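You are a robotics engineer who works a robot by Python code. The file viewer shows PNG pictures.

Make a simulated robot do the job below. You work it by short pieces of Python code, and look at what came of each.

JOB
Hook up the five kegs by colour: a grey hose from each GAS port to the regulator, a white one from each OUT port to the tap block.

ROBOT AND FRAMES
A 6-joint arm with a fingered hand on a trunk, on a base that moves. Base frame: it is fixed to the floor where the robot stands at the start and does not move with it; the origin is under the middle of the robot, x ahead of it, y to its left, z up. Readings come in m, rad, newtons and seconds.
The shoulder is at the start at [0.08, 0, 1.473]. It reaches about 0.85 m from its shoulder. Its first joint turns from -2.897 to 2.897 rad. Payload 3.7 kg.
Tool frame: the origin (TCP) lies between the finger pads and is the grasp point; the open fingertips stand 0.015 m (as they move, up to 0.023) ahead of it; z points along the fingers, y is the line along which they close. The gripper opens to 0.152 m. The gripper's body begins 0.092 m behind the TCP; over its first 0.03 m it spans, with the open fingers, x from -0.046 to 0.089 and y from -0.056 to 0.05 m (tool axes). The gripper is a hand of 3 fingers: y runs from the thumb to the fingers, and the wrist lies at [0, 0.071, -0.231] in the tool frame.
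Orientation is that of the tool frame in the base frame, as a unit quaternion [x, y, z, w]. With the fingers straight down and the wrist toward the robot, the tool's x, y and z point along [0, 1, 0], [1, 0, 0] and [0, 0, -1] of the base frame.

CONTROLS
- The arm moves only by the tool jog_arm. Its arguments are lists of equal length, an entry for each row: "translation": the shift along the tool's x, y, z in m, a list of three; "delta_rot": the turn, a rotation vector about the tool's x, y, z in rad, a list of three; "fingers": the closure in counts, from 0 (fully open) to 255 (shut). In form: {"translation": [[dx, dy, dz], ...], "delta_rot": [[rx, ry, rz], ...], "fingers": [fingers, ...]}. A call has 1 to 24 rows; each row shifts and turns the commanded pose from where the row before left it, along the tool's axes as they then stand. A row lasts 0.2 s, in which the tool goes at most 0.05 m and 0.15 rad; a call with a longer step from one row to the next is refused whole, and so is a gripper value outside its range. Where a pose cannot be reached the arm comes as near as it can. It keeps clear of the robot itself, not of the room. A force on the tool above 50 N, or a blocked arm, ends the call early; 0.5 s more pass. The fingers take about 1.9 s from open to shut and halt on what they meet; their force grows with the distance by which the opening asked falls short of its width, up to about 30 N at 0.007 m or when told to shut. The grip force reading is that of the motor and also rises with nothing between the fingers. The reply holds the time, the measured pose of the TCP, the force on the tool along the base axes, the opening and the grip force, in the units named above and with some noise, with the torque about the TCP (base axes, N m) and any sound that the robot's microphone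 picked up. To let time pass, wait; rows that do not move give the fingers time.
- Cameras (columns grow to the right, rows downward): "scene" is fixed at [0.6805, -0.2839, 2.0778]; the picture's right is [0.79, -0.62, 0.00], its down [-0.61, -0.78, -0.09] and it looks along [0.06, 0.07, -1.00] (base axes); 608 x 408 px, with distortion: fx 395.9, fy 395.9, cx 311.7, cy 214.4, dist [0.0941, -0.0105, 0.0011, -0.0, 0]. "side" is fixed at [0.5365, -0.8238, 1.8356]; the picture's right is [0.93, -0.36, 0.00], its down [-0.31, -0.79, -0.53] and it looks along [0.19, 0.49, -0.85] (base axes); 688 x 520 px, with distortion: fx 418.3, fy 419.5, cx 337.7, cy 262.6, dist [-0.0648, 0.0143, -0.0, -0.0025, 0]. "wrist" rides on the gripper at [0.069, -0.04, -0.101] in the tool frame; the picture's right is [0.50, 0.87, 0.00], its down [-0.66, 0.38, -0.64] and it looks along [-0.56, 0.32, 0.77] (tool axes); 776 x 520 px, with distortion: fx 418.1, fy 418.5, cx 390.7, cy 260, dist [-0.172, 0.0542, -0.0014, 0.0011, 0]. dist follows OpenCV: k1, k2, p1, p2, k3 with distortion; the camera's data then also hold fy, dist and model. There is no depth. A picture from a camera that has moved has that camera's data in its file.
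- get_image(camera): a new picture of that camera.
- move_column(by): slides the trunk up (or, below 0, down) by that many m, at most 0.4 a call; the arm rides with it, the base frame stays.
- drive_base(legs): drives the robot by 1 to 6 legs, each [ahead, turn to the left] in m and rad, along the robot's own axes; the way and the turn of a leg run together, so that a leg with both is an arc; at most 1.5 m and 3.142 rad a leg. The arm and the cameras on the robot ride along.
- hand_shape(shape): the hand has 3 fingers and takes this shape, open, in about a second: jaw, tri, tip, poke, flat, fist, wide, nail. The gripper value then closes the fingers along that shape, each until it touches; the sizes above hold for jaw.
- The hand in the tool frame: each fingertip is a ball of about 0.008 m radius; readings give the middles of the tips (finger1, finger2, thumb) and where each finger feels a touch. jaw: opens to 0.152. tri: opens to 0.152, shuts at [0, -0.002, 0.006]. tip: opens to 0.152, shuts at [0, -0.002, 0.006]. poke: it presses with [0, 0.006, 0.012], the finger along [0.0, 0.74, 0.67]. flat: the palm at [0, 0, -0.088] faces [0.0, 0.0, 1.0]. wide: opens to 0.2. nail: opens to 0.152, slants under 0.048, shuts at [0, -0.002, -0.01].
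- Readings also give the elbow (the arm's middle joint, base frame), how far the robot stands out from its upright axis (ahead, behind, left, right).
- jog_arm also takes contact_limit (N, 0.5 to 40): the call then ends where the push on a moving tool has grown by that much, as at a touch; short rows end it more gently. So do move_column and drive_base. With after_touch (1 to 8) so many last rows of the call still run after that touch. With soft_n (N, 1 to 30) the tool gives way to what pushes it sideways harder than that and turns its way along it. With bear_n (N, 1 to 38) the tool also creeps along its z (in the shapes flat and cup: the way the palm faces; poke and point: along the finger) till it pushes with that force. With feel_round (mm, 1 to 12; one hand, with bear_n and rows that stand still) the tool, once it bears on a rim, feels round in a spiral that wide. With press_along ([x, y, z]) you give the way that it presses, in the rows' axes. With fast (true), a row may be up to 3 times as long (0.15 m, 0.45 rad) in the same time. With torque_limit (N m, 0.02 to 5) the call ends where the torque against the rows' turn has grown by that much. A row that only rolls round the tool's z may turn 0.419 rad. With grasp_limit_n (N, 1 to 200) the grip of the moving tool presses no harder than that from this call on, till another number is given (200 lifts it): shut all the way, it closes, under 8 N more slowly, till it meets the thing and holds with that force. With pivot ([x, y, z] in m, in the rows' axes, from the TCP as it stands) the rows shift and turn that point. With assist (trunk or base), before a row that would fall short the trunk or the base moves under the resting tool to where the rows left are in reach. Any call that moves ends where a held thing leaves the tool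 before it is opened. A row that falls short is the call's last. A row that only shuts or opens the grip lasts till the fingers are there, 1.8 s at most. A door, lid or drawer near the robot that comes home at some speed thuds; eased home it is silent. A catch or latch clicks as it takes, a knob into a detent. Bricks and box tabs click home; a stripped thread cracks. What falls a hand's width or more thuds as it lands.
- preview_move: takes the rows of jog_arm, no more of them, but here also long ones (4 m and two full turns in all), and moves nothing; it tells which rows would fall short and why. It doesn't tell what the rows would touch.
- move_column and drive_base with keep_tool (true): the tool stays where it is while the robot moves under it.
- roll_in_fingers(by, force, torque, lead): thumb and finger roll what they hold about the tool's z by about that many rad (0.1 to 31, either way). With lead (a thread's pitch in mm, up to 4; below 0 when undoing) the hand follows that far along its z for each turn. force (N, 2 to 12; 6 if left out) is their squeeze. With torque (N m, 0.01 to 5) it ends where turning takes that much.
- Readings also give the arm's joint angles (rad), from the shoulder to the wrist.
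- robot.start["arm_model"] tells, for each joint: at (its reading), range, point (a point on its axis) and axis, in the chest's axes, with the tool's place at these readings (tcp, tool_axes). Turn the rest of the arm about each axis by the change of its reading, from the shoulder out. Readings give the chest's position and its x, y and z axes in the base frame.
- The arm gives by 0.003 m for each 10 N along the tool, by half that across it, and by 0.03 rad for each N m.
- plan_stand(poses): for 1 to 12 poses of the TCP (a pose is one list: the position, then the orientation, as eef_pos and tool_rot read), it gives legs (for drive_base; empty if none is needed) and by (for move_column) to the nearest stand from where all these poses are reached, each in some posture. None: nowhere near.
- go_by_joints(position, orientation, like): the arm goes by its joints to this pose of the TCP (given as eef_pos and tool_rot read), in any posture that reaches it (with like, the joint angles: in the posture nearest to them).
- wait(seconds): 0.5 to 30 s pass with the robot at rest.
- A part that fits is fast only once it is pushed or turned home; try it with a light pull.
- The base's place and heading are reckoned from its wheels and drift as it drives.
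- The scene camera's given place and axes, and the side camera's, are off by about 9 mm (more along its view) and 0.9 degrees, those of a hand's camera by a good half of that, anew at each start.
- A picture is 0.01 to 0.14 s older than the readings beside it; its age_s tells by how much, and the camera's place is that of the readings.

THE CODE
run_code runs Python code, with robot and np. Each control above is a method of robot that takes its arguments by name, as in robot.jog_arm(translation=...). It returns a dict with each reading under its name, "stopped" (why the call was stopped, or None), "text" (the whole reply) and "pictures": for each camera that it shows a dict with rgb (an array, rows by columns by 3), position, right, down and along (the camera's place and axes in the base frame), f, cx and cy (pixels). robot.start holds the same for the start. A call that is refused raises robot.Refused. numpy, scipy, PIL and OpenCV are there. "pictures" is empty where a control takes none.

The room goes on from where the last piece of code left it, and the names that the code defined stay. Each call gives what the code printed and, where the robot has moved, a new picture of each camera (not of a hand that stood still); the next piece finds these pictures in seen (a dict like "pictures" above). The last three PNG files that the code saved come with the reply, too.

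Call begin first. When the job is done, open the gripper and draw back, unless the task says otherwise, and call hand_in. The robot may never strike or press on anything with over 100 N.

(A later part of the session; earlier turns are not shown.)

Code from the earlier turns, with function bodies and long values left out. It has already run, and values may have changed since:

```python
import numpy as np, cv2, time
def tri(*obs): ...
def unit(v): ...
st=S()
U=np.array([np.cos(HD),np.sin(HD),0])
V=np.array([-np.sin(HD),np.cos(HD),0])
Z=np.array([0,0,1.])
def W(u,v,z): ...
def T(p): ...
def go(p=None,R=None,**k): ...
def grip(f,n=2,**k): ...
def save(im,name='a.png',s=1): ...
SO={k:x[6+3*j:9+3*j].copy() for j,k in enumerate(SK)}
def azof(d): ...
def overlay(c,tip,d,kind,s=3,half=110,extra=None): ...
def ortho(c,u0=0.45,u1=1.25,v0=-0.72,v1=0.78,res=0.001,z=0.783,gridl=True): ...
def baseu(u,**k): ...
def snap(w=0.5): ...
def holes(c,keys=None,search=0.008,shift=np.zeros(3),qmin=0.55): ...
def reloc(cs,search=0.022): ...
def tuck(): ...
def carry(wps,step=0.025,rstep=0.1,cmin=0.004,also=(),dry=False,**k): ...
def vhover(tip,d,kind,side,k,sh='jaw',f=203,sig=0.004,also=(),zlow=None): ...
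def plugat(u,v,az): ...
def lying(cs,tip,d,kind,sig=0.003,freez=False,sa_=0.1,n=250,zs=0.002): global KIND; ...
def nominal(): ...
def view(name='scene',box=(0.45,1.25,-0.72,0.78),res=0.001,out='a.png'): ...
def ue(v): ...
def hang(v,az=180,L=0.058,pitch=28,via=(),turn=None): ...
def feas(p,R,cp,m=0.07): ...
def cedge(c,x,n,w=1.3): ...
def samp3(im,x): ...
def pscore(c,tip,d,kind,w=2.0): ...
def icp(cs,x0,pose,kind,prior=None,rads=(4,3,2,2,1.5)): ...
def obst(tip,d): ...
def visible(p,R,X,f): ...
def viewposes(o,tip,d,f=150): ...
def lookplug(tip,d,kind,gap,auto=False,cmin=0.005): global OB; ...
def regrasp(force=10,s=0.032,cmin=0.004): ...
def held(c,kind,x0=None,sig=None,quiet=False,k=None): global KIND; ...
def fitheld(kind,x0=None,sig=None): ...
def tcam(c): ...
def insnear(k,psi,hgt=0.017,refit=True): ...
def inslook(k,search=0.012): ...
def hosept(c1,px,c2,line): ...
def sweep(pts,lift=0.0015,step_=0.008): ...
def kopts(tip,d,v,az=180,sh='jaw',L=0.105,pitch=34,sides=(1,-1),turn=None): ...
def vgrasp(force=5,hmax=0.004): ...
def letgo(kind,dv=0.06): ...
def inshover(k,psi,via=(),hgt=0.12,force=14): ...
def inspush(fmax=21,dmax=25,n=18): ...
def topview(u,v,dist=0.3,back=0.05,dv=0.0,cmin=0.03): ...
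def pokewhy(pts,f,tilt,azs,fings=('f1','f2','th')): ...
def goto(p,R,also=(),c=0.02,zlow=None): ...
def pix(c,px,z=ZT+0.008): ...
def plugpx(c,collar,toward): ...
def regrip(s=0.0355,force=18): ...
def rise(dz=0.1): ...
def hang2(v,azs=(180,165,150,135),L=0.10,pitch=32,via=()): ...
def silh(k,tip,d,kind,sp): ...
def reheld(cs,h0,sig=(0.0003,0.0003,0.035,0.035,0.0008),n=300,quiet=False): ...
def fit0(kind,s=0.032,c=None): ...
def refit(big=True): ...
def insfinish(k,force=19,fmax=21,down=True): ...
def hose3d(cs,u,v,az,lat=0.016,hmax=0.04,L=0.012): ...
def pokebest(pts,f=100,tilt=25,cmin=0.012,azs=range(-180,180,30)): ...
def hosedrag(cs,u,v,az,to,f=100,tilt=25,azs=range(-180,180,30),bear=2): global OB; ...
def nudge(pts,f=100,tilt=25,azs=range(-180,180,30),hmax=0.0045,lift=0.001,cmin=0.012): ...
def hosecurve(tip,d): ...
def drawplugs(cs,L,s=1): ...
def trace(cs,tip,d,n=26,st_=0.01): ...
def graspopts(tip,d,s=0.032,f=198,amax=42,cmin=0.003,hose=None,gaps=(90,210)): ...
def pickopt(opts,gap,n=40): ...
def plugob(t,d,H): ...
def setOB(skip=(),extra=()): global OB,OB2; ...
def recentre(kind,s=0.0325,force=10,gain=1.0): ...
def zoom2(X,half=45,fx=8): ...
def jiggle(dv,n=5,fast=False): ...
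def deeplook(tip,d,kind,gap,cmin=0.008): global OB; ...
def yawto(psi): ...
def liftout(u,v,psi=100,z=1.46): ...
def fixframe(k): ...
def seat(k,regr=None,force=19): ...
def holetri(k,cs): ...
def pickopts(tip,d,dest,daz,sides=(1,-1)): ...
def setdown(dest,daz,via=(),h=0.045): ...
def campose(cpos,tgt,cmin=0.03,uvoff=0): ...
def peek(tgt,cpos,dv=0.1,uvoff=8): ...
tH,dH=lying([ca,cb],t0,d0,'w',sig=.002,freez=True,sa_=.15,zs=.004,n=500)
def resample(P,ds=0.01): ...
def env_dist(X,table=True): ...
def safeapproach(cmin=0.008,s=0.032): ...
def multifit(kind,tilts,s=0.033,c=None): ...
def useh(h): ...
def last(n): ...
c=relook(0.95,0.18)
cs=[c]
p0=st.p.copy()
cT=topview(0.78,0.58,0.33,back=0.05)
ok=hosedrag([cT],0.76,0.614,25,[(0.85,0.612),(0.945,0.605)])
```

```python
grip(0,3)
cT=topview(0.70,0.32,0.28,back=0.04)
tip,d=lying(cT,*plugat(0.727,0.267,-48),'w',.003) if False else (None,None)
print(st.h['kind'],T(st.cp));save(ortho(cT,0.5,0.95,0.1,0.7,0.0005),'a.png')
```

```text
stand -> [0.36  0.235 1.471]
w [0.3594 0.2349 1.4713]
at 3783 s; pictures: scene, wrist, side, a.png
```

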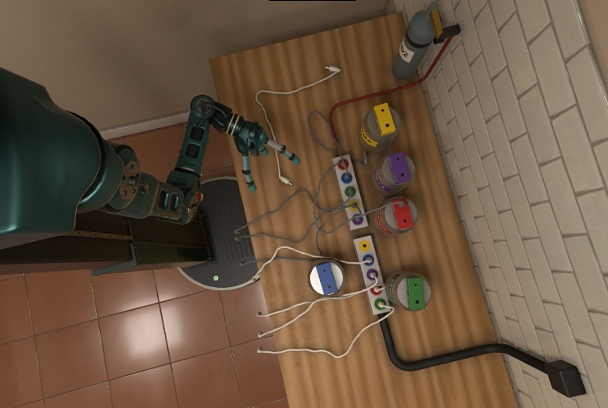

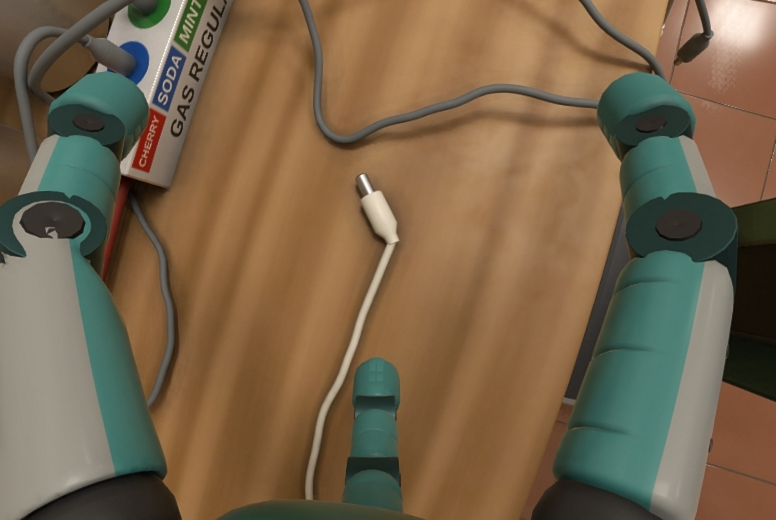

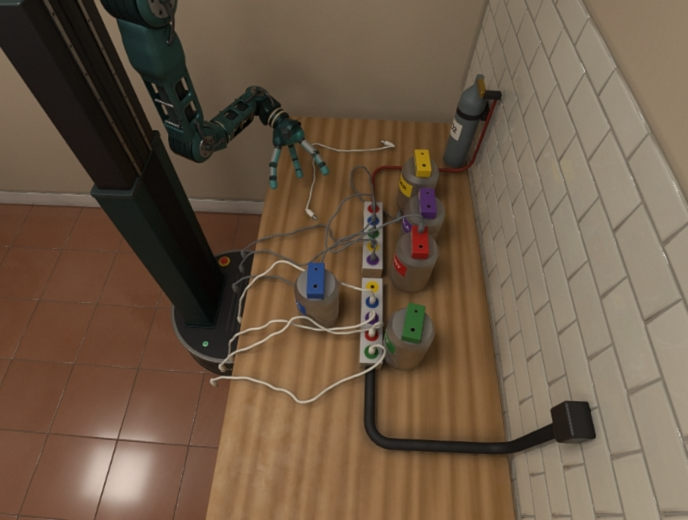

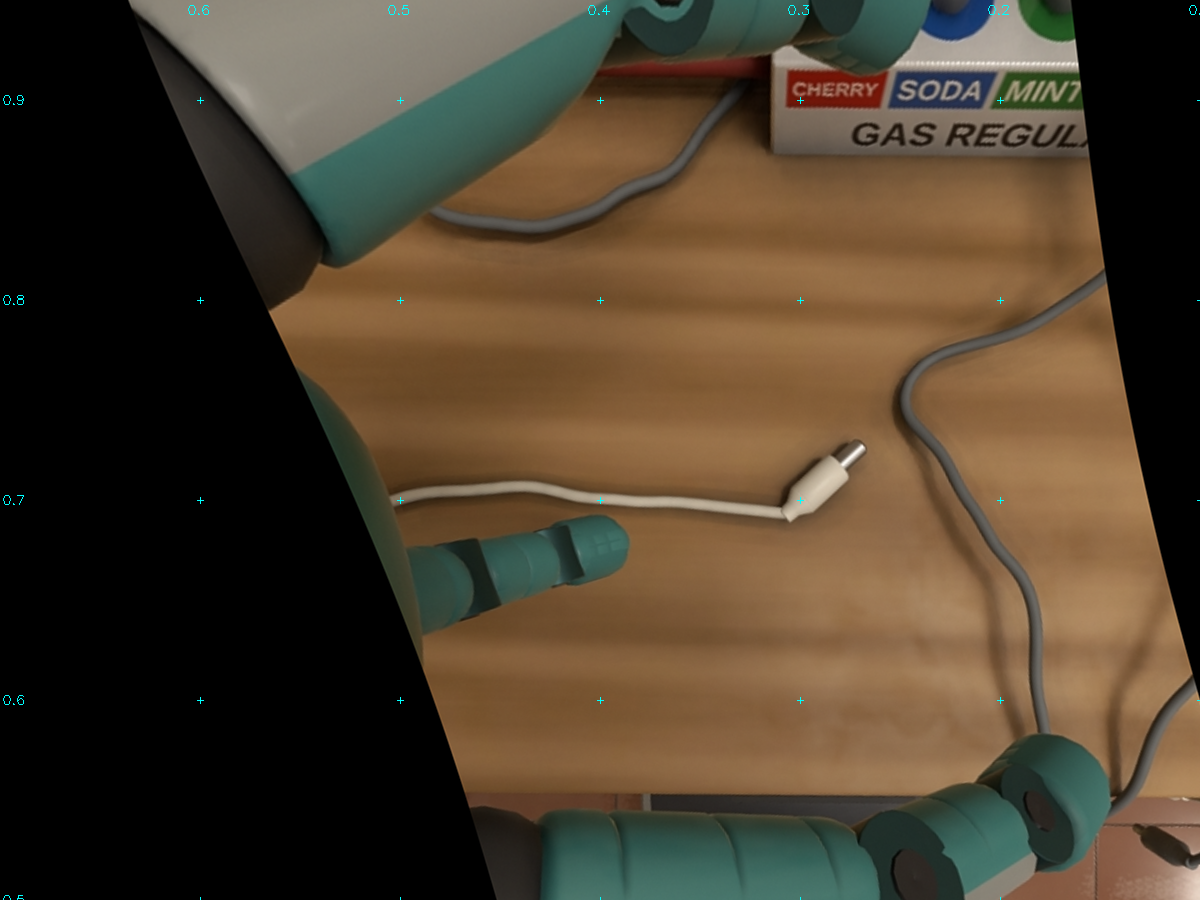

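```python
tip,d=lying(cT,*plugat(0.727,0.270,-46),'w',.003)
print(T(tip).round(4),azof(d));save(overlay(cT,tip,d,'w'),'a.png')
print(last('kopts'),last('vhover'),last('vgrasp'),last('hang2'),last('hangposes'),last('hang'))
print(kopts(tip,d,0.42))
```

```text
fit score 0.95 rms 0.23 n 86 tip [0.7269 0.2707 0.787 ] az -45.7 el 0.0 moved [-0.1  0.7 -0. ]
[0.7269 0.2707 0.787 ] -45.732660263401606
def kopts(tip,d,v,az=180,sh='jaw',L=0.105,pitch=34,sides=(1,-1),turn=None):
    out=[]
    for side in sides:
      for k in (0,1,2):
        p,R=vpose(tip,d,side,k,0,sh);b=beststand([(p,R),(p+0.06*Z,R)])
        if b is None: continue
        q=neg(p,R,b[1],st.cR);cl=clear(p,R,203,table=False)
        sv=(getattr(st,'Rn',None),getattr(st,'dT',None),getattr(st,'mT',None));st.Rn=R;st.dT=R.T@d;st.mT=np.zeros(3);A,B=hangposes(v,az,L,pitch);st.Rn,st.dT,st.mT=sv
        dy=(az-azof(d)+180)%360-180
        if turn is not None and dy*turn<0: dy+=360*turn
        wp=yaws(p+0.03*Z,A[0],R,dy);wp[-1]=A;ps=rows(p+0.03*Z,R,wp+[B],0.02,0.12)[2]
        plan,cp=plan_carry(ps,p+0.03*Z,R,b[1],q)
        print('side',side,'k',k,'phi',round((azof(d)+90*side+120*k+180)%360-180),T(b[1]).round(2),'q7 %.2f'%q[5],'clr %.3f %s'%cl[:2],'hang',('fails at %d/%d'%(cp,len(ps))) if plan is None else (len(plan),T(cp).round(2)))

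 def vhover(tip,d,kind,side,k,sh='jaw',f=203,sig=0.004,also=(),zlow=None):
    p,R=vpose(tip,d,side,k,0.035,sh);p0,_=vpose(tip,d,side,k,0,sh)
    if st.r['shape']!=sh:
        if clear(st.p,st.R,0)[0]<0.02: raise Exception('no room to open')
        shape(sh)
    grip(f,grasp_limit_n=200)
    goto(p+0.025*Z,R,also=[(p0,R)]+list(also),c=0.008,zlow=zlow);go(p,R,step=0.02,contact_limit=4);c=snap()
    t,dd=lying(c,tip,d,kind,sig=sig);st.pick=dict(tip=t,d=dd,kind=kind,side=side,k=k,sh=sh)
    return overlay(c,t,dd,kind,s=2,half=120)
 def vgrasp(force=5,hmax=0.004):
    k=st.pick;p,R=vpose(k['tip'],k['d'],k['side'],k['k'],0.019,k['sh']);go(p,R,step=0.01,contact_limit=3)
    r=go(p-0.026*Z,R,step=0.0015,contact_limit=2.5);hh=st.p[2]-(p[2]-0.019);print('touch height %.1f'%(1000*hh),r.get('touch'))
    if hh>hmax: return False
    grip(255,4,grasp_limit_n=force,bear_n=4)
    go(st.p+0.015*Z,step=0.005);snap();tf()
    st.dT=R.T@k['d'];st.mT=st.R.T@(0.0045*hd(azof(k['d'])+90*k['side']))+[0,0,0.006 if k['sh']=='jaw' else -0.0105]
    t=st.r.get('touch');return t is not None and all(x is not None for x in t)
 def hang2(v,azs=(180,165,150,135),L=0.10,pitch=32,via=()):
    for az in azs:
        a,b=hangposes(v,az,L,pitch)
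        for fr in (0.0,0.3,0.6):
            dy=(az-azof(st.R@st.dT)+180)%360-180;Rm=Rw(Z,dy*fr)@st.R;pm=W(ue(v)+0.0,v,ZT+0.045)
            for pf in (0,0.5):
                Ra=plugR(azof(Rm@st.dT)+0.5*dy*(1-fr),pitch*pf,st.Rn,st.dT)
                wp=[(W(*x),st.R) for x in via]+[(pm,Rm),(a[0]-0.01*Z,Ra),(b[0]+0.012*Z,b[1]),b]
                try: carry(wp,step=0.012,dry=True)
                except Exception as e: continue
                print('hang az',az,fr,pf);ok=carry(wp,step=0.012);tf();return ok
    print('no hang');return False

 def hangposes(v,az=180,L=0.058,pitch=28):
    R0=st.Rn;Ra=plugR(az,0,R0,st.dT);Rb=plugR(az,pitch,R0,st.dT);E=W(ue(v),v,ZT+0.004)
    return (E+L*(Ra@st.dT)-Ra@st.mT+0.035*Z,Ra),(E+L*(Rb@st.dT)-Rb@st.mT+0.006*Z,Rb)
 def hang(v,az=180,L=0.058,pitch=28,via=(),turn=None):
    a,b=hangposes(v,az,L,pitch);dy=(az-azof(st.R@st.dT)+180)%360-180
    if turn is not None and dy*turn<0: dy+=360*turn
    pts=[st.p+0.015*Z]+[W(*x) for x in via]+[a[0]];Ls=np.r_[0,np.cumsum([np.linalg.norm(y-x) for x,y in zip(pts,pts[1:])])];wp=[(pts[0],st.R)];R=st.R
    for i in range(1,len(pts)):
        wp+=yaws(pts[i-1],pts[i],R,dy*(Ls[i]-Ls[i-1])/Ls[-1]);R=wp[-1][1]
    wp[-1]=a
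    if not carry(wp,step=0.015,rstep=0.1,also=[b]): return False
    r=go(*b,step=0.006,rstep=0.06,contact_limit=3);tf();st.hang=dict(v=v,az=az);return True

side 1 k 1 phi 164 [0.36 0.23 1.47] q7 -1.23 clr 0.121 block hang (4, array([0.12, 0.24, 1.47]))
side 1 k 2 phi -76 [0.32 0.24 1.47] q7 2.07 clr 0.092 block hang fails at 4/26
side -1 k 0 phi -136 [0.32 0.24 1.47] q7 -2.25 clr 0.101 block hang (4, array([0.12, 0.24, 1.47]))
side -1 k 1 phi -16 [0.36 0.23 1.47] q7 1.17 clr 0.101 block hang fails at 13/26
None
at 3783 s; pictures: a.png
```

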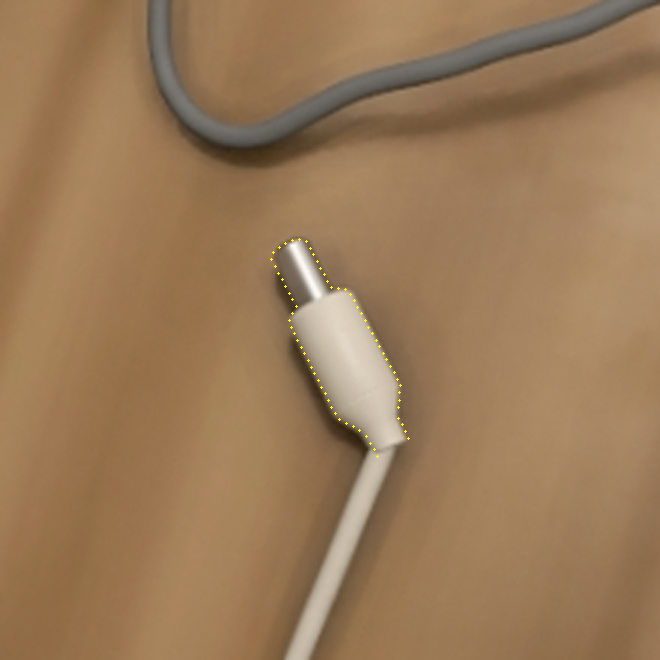

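```python
im=vhover(tip,d,'w',-1,0);save(im,'a.png')
ok=vgrasp(6);print(ok)
```

```text
stand -> [0.324 0.235 1.471]
fit score 0.86 rms 0.24 n 135 tip [0.726  0.2708 0.787 ] az -47.9 el 0.0 moved [-1.   0.1 -0. ]
STOPPED: stopped in row 13: the force on the tool changed by as much as was asked; t
touch height 2.1 None
  f 255 r [18.2 16.9 13.2] z [6.1 4.3 5.1] open 0.0175 gf 5.8 touch [[0.0109, 0.0061, 0.0054], [-0.0076, 0.0092, 0.0046], [0.004, -0.0115, 0.0052]] F [-0.   0.3  0.2]
True
at 3800 s; pictures: scene, wrist, side, a.png
```

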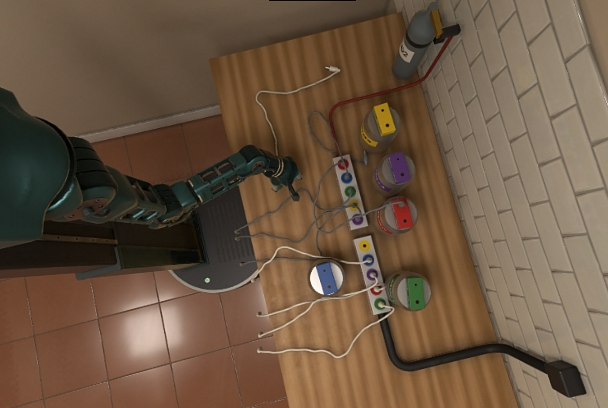

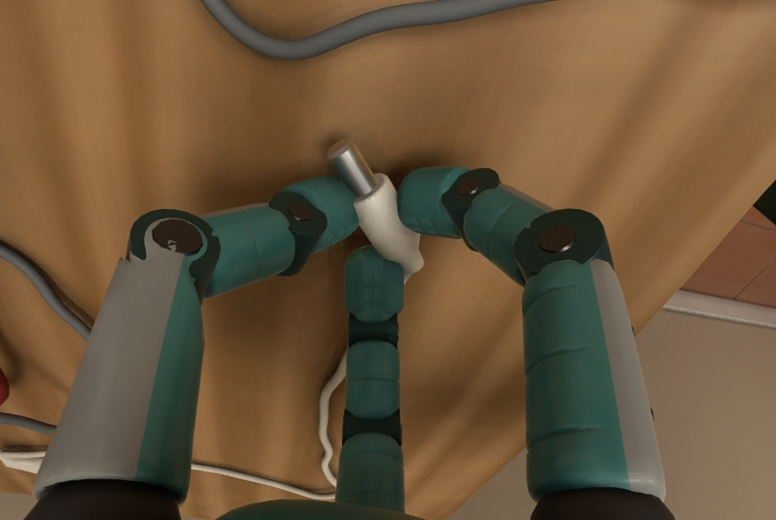

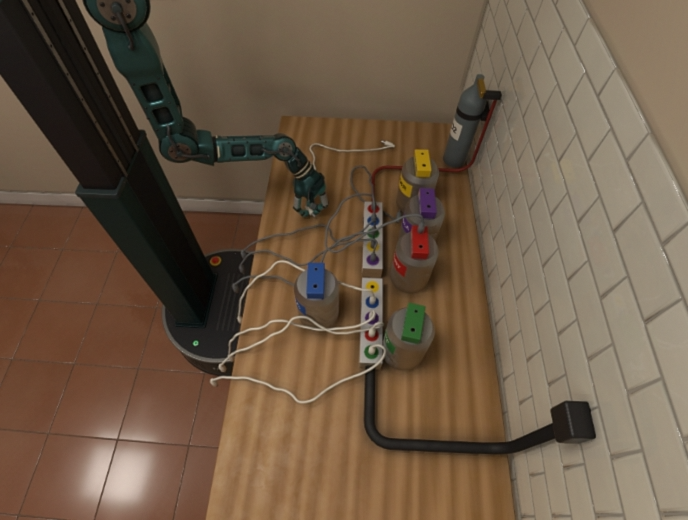

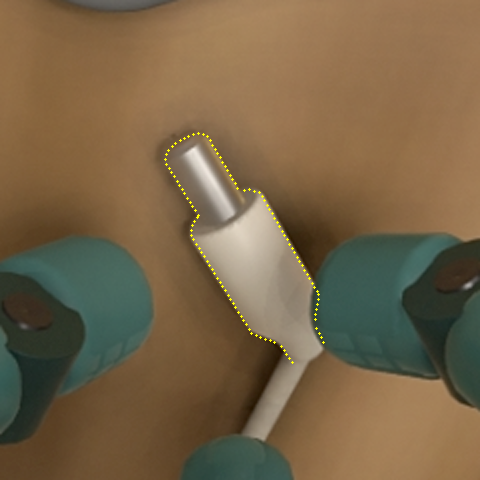

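```python
nominal()
ok=hang(0.43,az=180,L=.11,pitch=34,via=[(0.62,0.32,0.82),(0.54,0.37,0.82)]);print(ok)
snap(0.5);view('scene',(0.3,1.25,-0.5,0.78))
```

```text
stand -> [0.164 0.239 1.471]
  stand -> [0.121 0.238 1.471]
  stand -> [0.079 0.24  1.471]
  f 255 r [18.3 16.9 13.2] z [6.  4.3 5.1] open 0.0175 gf 5.6 touch [[0.01, 0.0052, 0.0067], [-0.0078, 0.0085, 0.0051], [0.0042, -0.0105, 0.0055]] F [ 0.4 -0.1  0.4]
True
at 3821 s; pictures: scene, wrist, side, a.png
```

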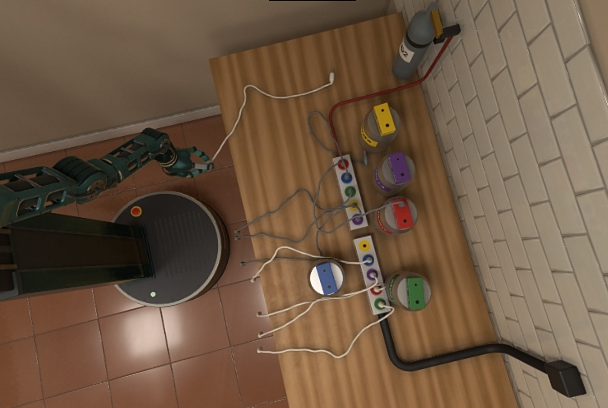

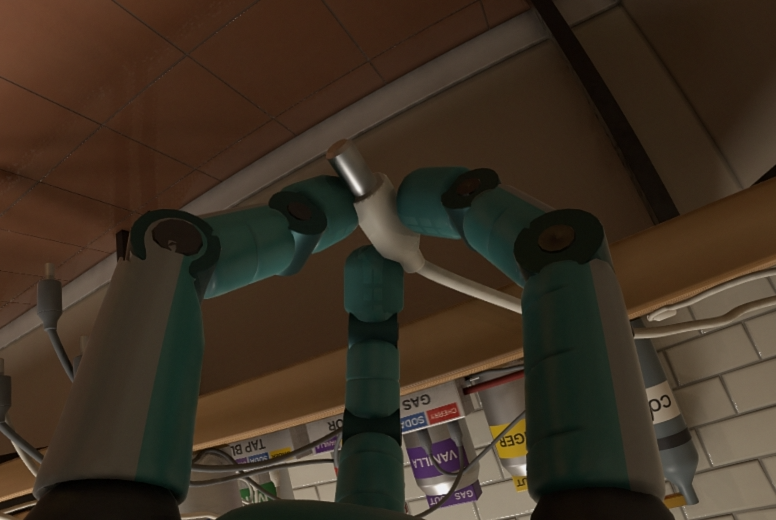

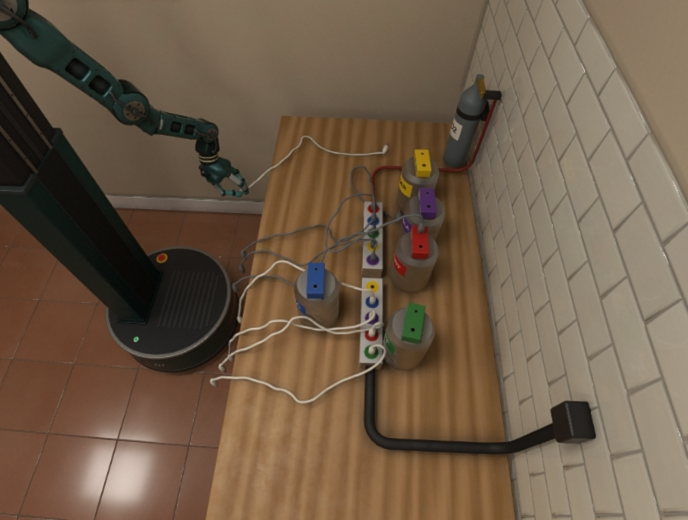

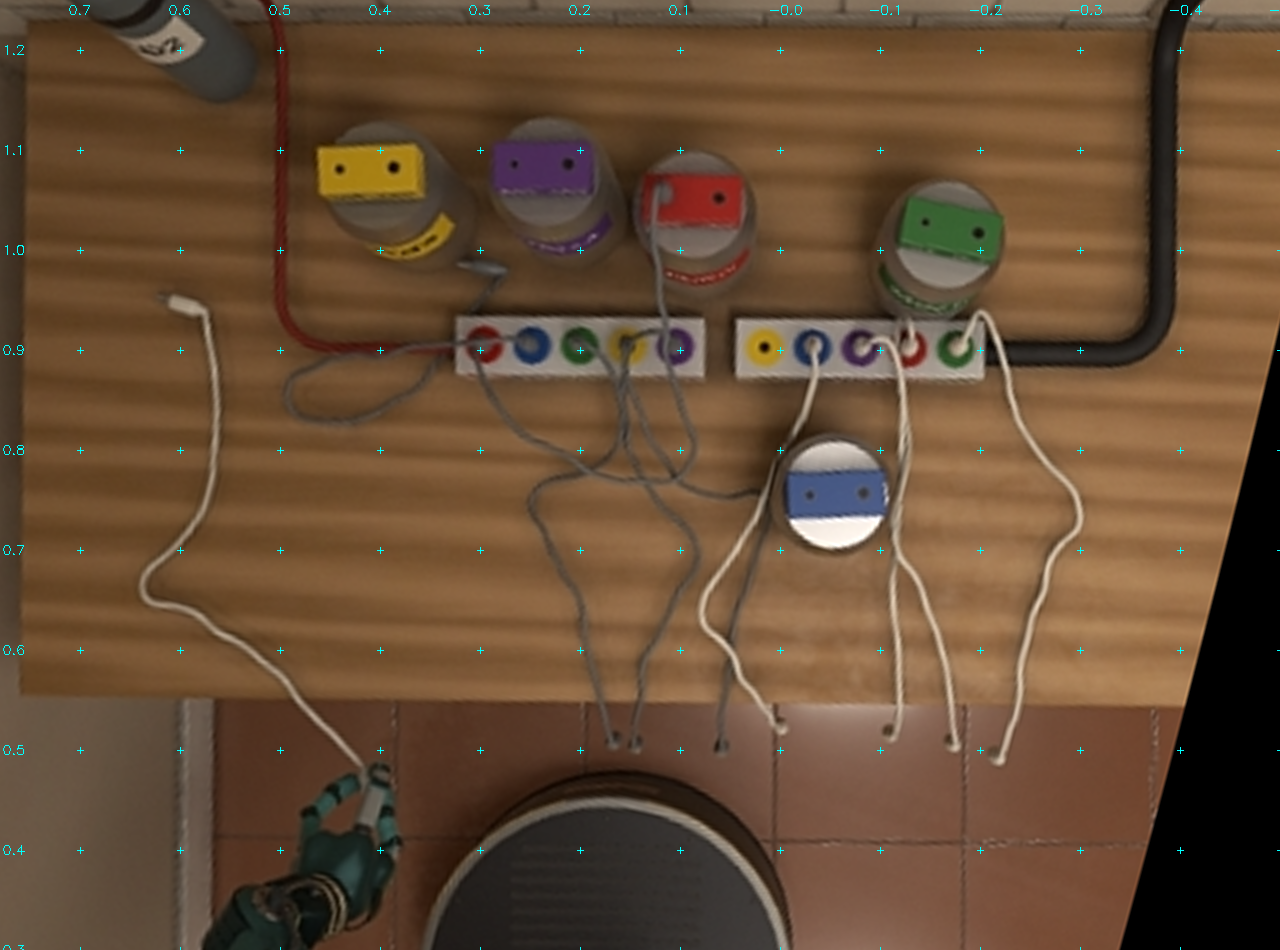

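```python
go(st.p+0.015*U-0.005*Z,step=0.006,contact_limit=3)
tH,dH=letgo('w');print(T(tH).round(3),T(dH).round(2));view('scene',(0.3,1.25,-0.5,0.78))
```

```text
Traceback (most recent call last):
  File "code319", line 1, in <module>
    go(st.p+0.015*U-0.005*Z,step=0.006,contact_limit=3)
    ~~^^^^^^^^^^^^^^^^^^^^^^^^^^^^^^^^^^^^^^^^^^^^^^^^^
Exception: path not ok q=[-0.7639  0.4245  0.3141 -0.2485 -1.0042  0.4913] margin 0.28 jump 0.14 err 0.0084
at 3821 s; pictures: none, as the robot has not moved
```

```python
print(T(st.p),T(st.cp))
ok=carry([(st.p+0.015*U-0.003*Z,st.R)],step=0.006);print(ok)
tH,dH=letgo('w');print(T(tH).round(3),T(dH).round(2));view('scene',(0.3,1.25,-0.5,0.78))
```

```text
[0.459  0.4261 0.7338] [0.0795 0.2397 1.4707]
  stand -> [0.119 0.238 1.471]
True
fit score 0.36 rms 0.61 n 133 tip [0.5275 0.4208 0.6641] az -97.8 el -3.2 moved [-11.6  -0.9   8.4]
[0.527 0.421 0.664] [-0.14 -0.99 -0.06]
at 3837 s; pictures: scene, wrist, side, b.png, a.png
```

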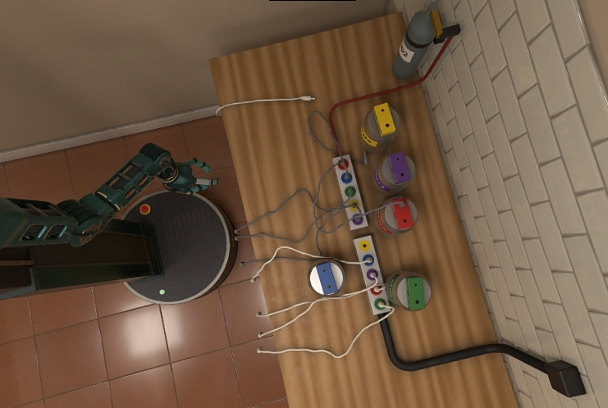

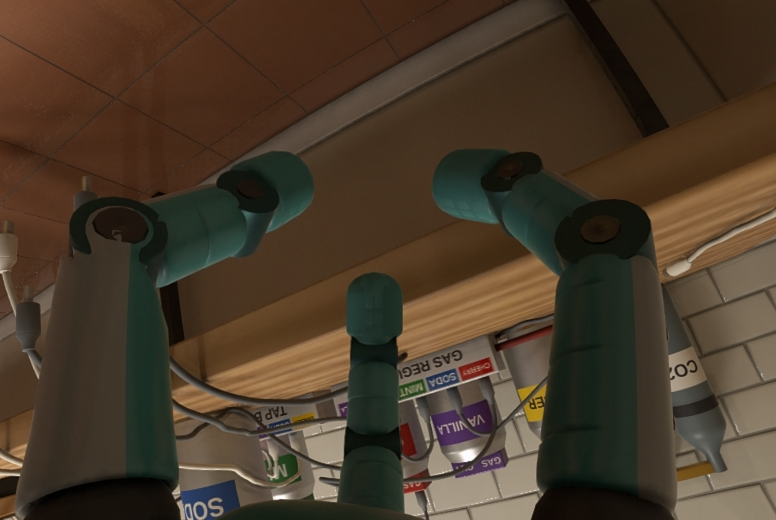

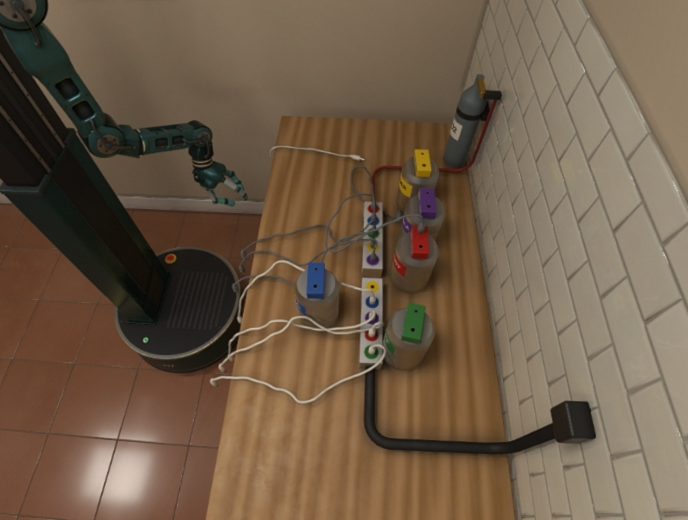

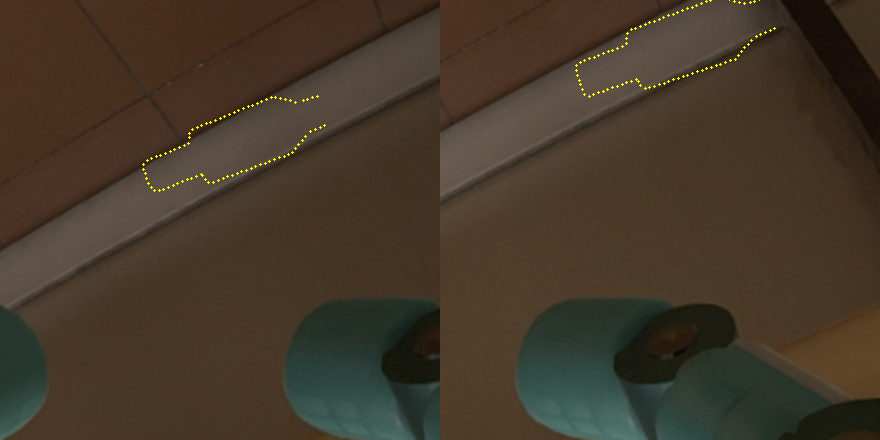

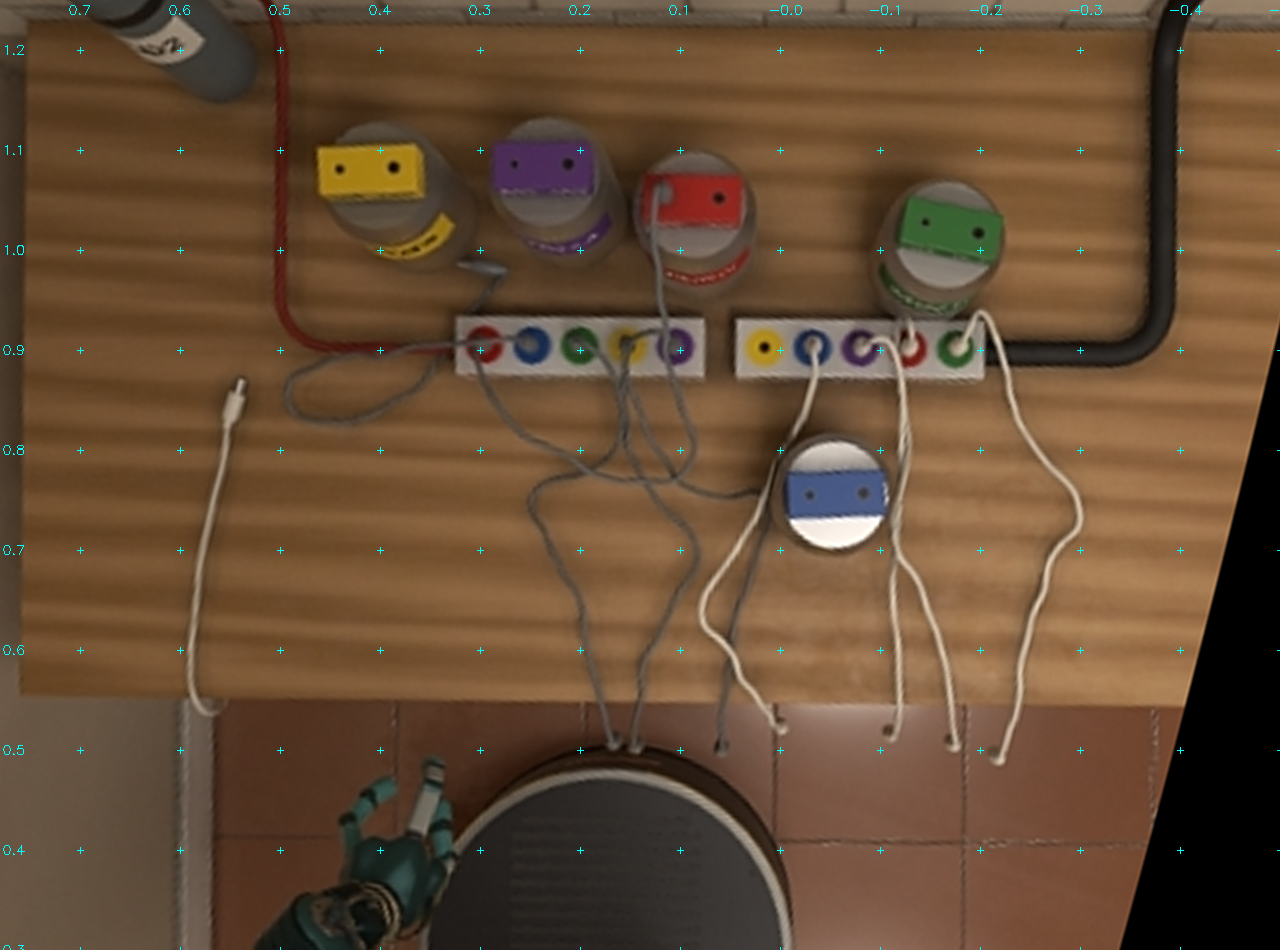

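```python
go(st.p-0.04*U+0.02*Z,step=0.02) if feas(st.p-0.04*U+0.02*Z,st.R,st.cp,0.03) is not None else None
rise(0.25);grip(0,3)
cT=topview(0.76,0.56,0.30,back=0.04)
print(T(st.cp));save(ortho(cT,0.45,1.1,0.3,0.8,0.0007),'a.png')
```

```text
[0.1192 0.238  1.4711]
at 3851 s; pictures: scene, wrist, side, a.png
```

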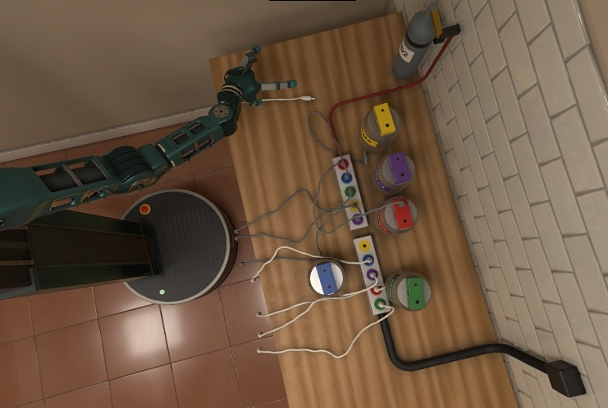

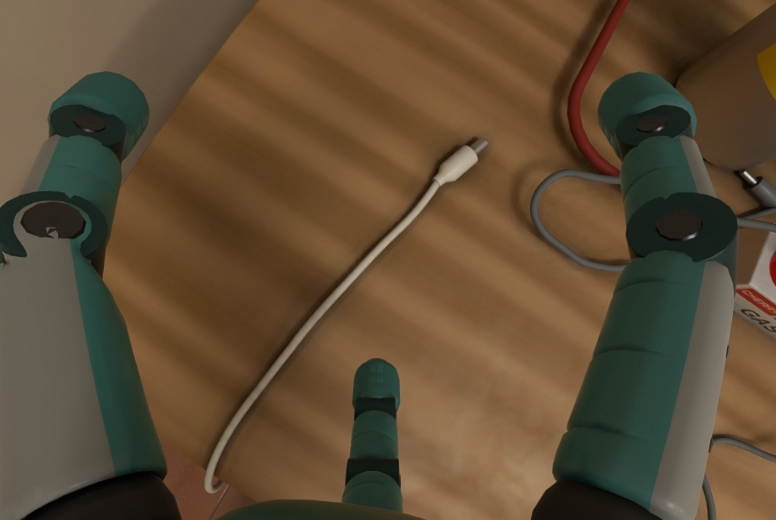

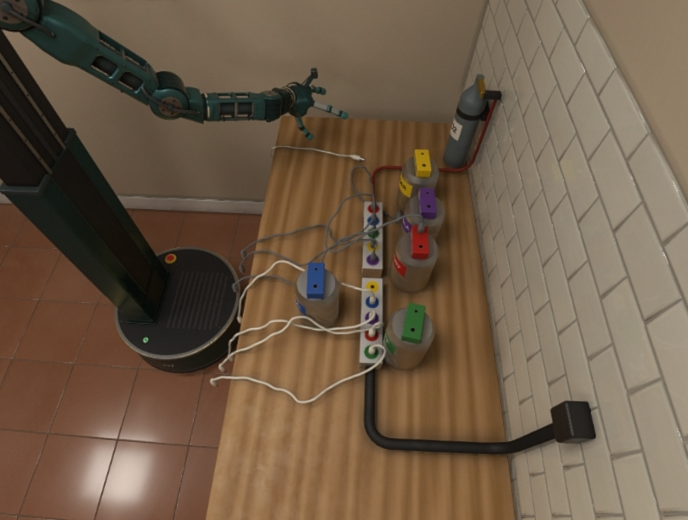

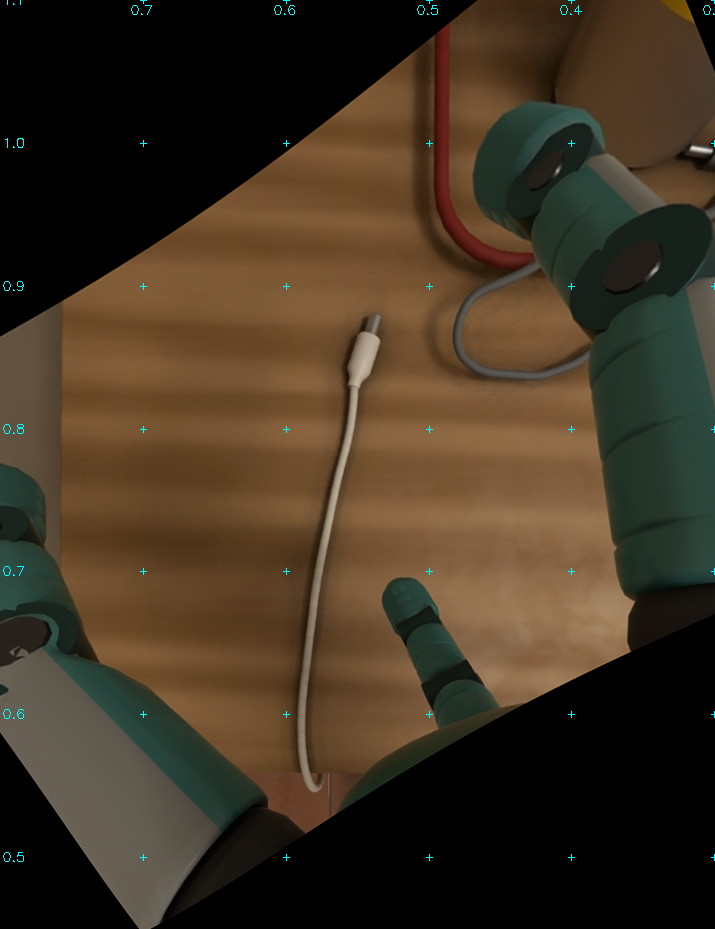

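```python
ok=hosedrag([cT],0.785,0.560,-12,[(0.89,0.58),(0.995,0.595)],bear=2.5);print(ok)
rise(0.12);snap(1.0);view('scene',(0.3,1.25,-0.5,0.78))
```

```text
poke (np.float64(0.017815329841343236), 'f2', -150)
  stand -> [0.493 0.237 1.369]
hose3d score 0.86 [0.7847 0.5587 0.788 ] az -12
STOPPED: stopped in row 15: the force on the tool changed by as much as was asked; t
touch height 5.1 None
 at [0.93  0.604 0.818] F [-1.1 -0.   5. ]
 at [1.037 0.62  0.818] F [-1.1 -0.4  3.6]
True
at 3884 s; pictures: scene, wrist, side, a.png
```

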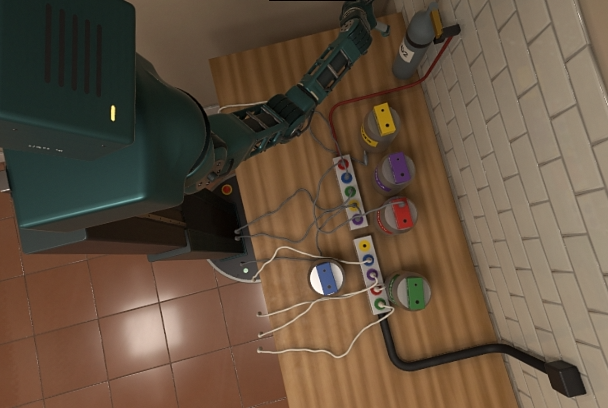

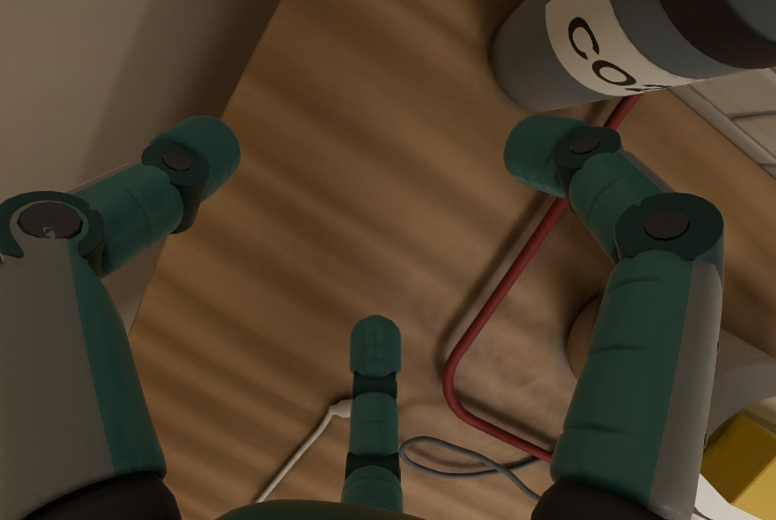

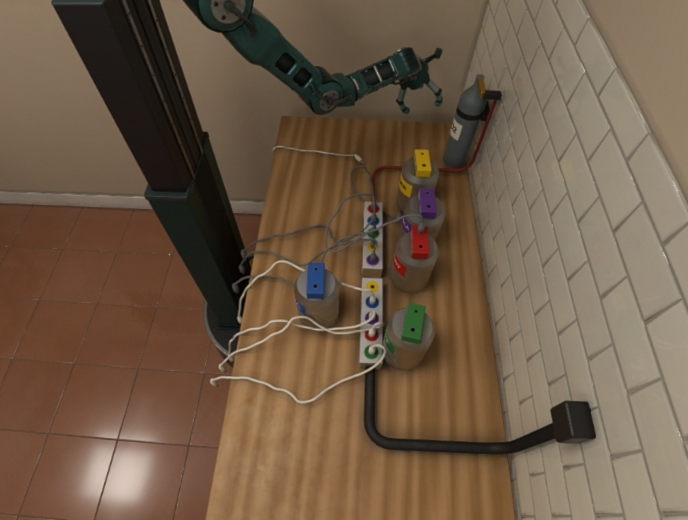

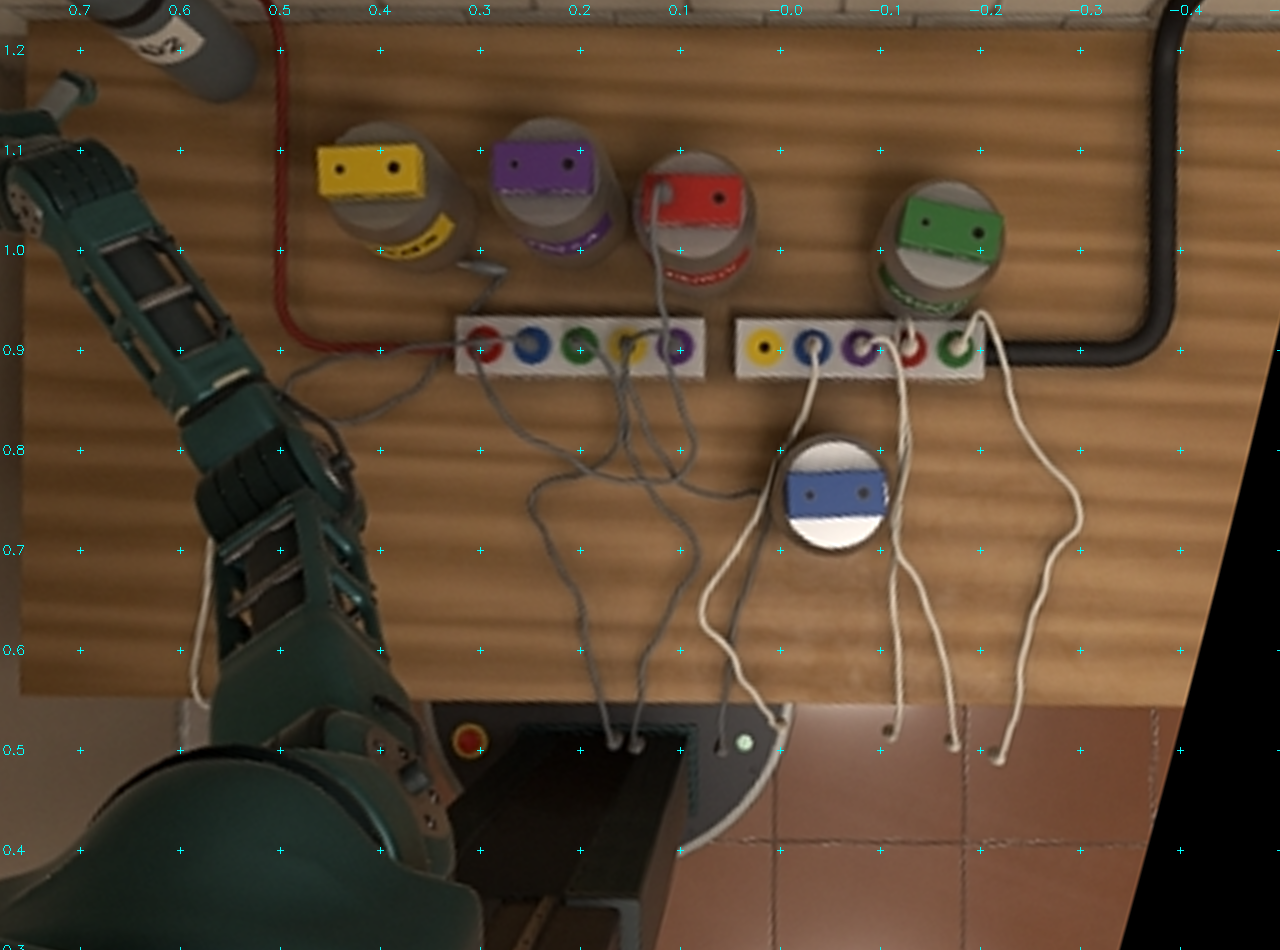

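```python
grip(0,3);rise(0.05)
tuck();baseu(0.05)
ims=peek(W(0.56,0.56,0.52),W(0.33,0.50,0.72))
save(np.hstack([c['rgb'] for c in ims]),'a.png');print([T(c['position']).round(3) for c in ims],T(st.cp))
```

```text
stand -> [0.237 0.238 1.37 ]
[array([0.332, 0.499, 0.72 ]), array([0.33 , 0.6  , 0.719])] [0.2372 0.2384 1.3704]
at 3905 s; pictures: scene, wrist, side, a.png
```

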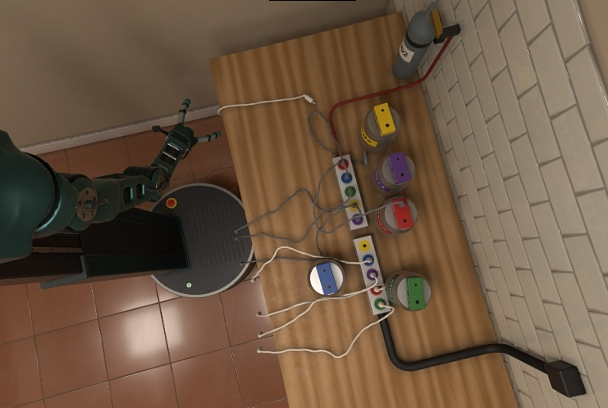

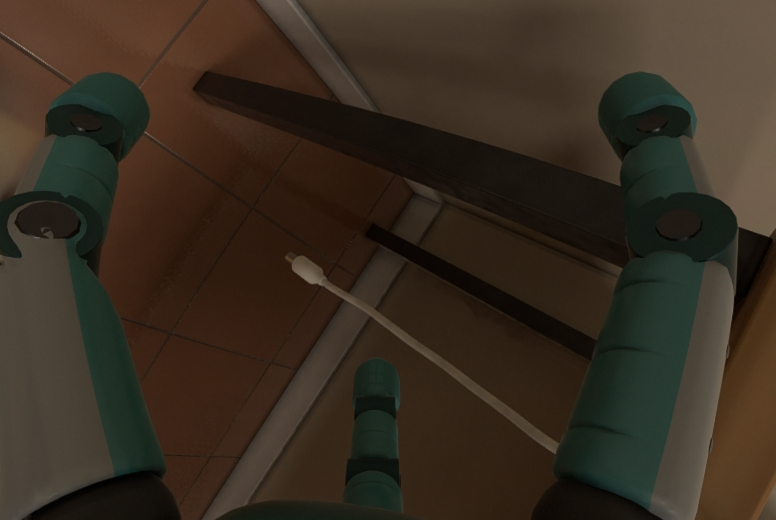

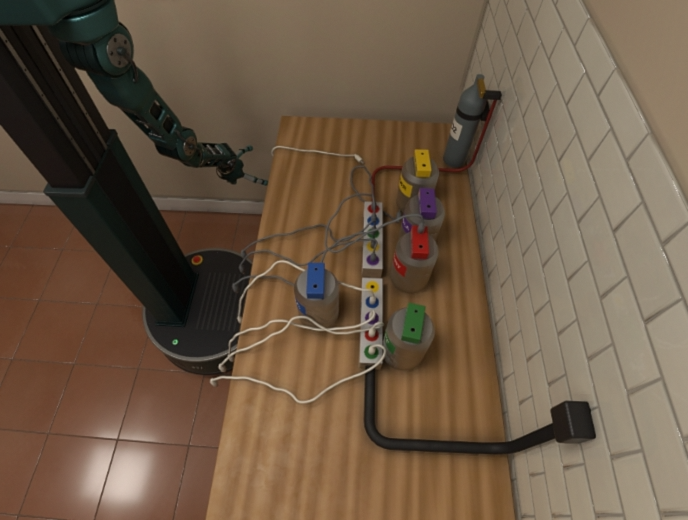

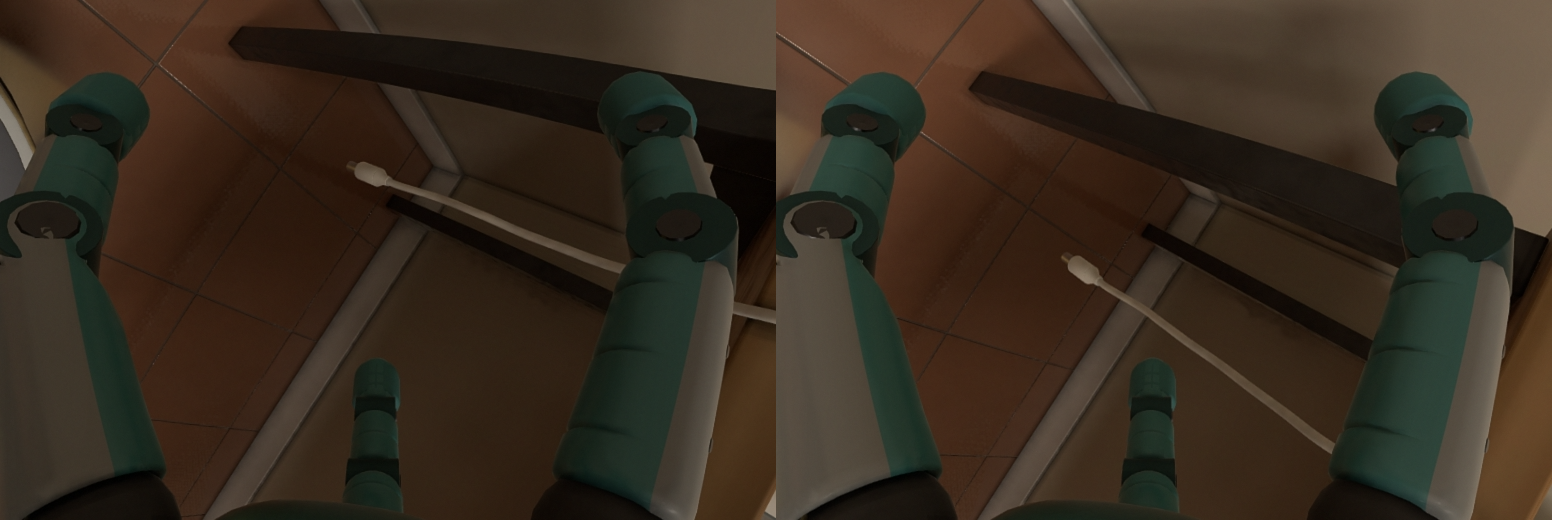

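```python
print(tri((ims[0],(348,165)),(ims[1],(286,256))))
Xt=tri((ims[0],(348,165)),(ims[1],(286,256)));Xr=tri((ims[0],(390,182)),(ims[1],(324,283)))
Xt=Xt[0] if isinstance(Xt,tuple) else Xt;Xr=Xr[0] if isinstance(Xr,tuple) else Xr
print(T(Xt),T(Xr))
tH,dH=lying(ims,Xt,unit(Xt-Xr),'w',sig=.003,freez=True,sa_=.1,zs=.003,n=400)
print(T(tH).round(3),T(dH).round(2))
print(last('trace'));print(last('hosept'))
save(np.hstack([overlay(c,tH,dH,'w',s=3,half=70) for c in ims]),'a.png')
```

```text
(array([0.7699, 0.2899, 0.4366]), np.float64(0.0006514667446600111))
[0.5848 0.5787 0.4366] [0.5864 0.5792 0.4902]
Traceback (most recent call last):
  File "code324", line 5, in <module>
    tH,dH=lying(ims,Xt,unit(Xt-Xr),'w',sig=.003,freez=True,sa_=.1,zs=.003,n=400)
          ~~~~~^^^^^^^^^^^^^^^^^^^^^^^^^^^^^^^^^^^^^^^^^^^^^^^^^^^^^^^^^^^^^^^^^
AttributeError: 'tuple' object has no attribute 'pop'
at 3905 s; pictures: none, as the robot has not moved
```

```python
ims=list(ims)
tH,dH=lying(ims,Xt,unit(Xt-Xr),'w',sig=.003,freez=True,sa_=.1,zs=.003,n=400)
print(T(tH).round(3),T(dH).round(2))
print(last('trace'));print(last('hosept'))
save(np.hstack([overlay(c,tH,dH,'w',s=3,half=70) for c in ims]),'a.png')
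```

```text
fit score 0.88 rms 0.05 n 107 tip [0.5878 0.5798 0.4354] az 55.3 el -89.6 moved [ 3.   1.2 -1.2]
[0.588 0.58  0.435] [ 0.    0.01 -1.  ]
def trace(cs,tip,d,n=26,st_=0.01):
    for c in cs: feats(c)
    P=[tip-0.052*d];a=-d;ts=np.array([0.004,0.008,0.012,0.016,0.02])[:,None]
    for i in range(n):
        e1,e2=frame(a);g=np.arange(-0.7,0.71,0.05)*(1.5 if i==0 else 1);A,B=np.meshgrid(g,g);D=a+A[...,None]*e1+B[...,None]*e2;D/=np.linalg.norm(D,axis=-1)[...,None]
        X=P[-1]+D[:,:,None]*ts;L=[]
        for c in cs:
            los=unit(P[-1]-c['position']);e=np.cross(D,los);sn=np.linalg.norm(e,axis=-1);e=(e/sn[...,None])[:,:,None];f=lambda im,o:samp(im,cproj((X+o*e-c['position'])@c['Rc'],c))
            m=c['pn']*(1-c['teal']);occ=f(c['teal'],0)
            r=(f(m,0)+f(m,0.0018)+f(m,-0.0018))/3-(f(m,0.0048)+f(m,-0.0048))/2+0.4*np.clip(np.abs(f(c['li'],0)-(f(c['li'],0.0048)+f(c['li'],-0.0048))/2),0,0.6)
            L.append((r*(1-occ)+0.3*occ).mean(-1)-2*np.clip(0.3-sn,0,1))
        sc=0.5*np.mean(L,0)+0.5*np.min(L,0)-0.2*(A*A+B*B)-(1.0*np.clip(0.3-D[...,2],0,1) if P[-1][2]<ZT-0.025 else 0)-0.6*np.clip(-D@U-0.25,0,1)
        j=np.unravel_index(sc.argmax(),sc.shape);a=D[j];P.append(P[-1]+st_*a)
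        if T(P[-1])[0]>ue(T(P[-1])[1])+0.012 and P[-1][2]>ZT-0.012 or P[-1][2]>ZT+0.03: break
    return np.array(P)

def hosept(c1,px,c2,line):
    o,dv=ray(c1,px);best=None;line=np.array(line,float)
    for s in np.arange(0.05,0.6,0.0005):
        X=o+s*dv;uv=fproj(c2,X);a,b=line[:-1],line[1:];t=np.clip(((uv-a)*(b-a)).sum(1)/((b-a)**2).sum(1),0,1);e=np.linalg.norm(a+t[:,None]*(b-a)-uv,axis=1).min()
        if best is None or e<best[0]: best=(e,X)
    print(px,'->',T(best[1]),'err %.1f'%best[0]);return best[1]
at 3905 s; pictures: a.png
```

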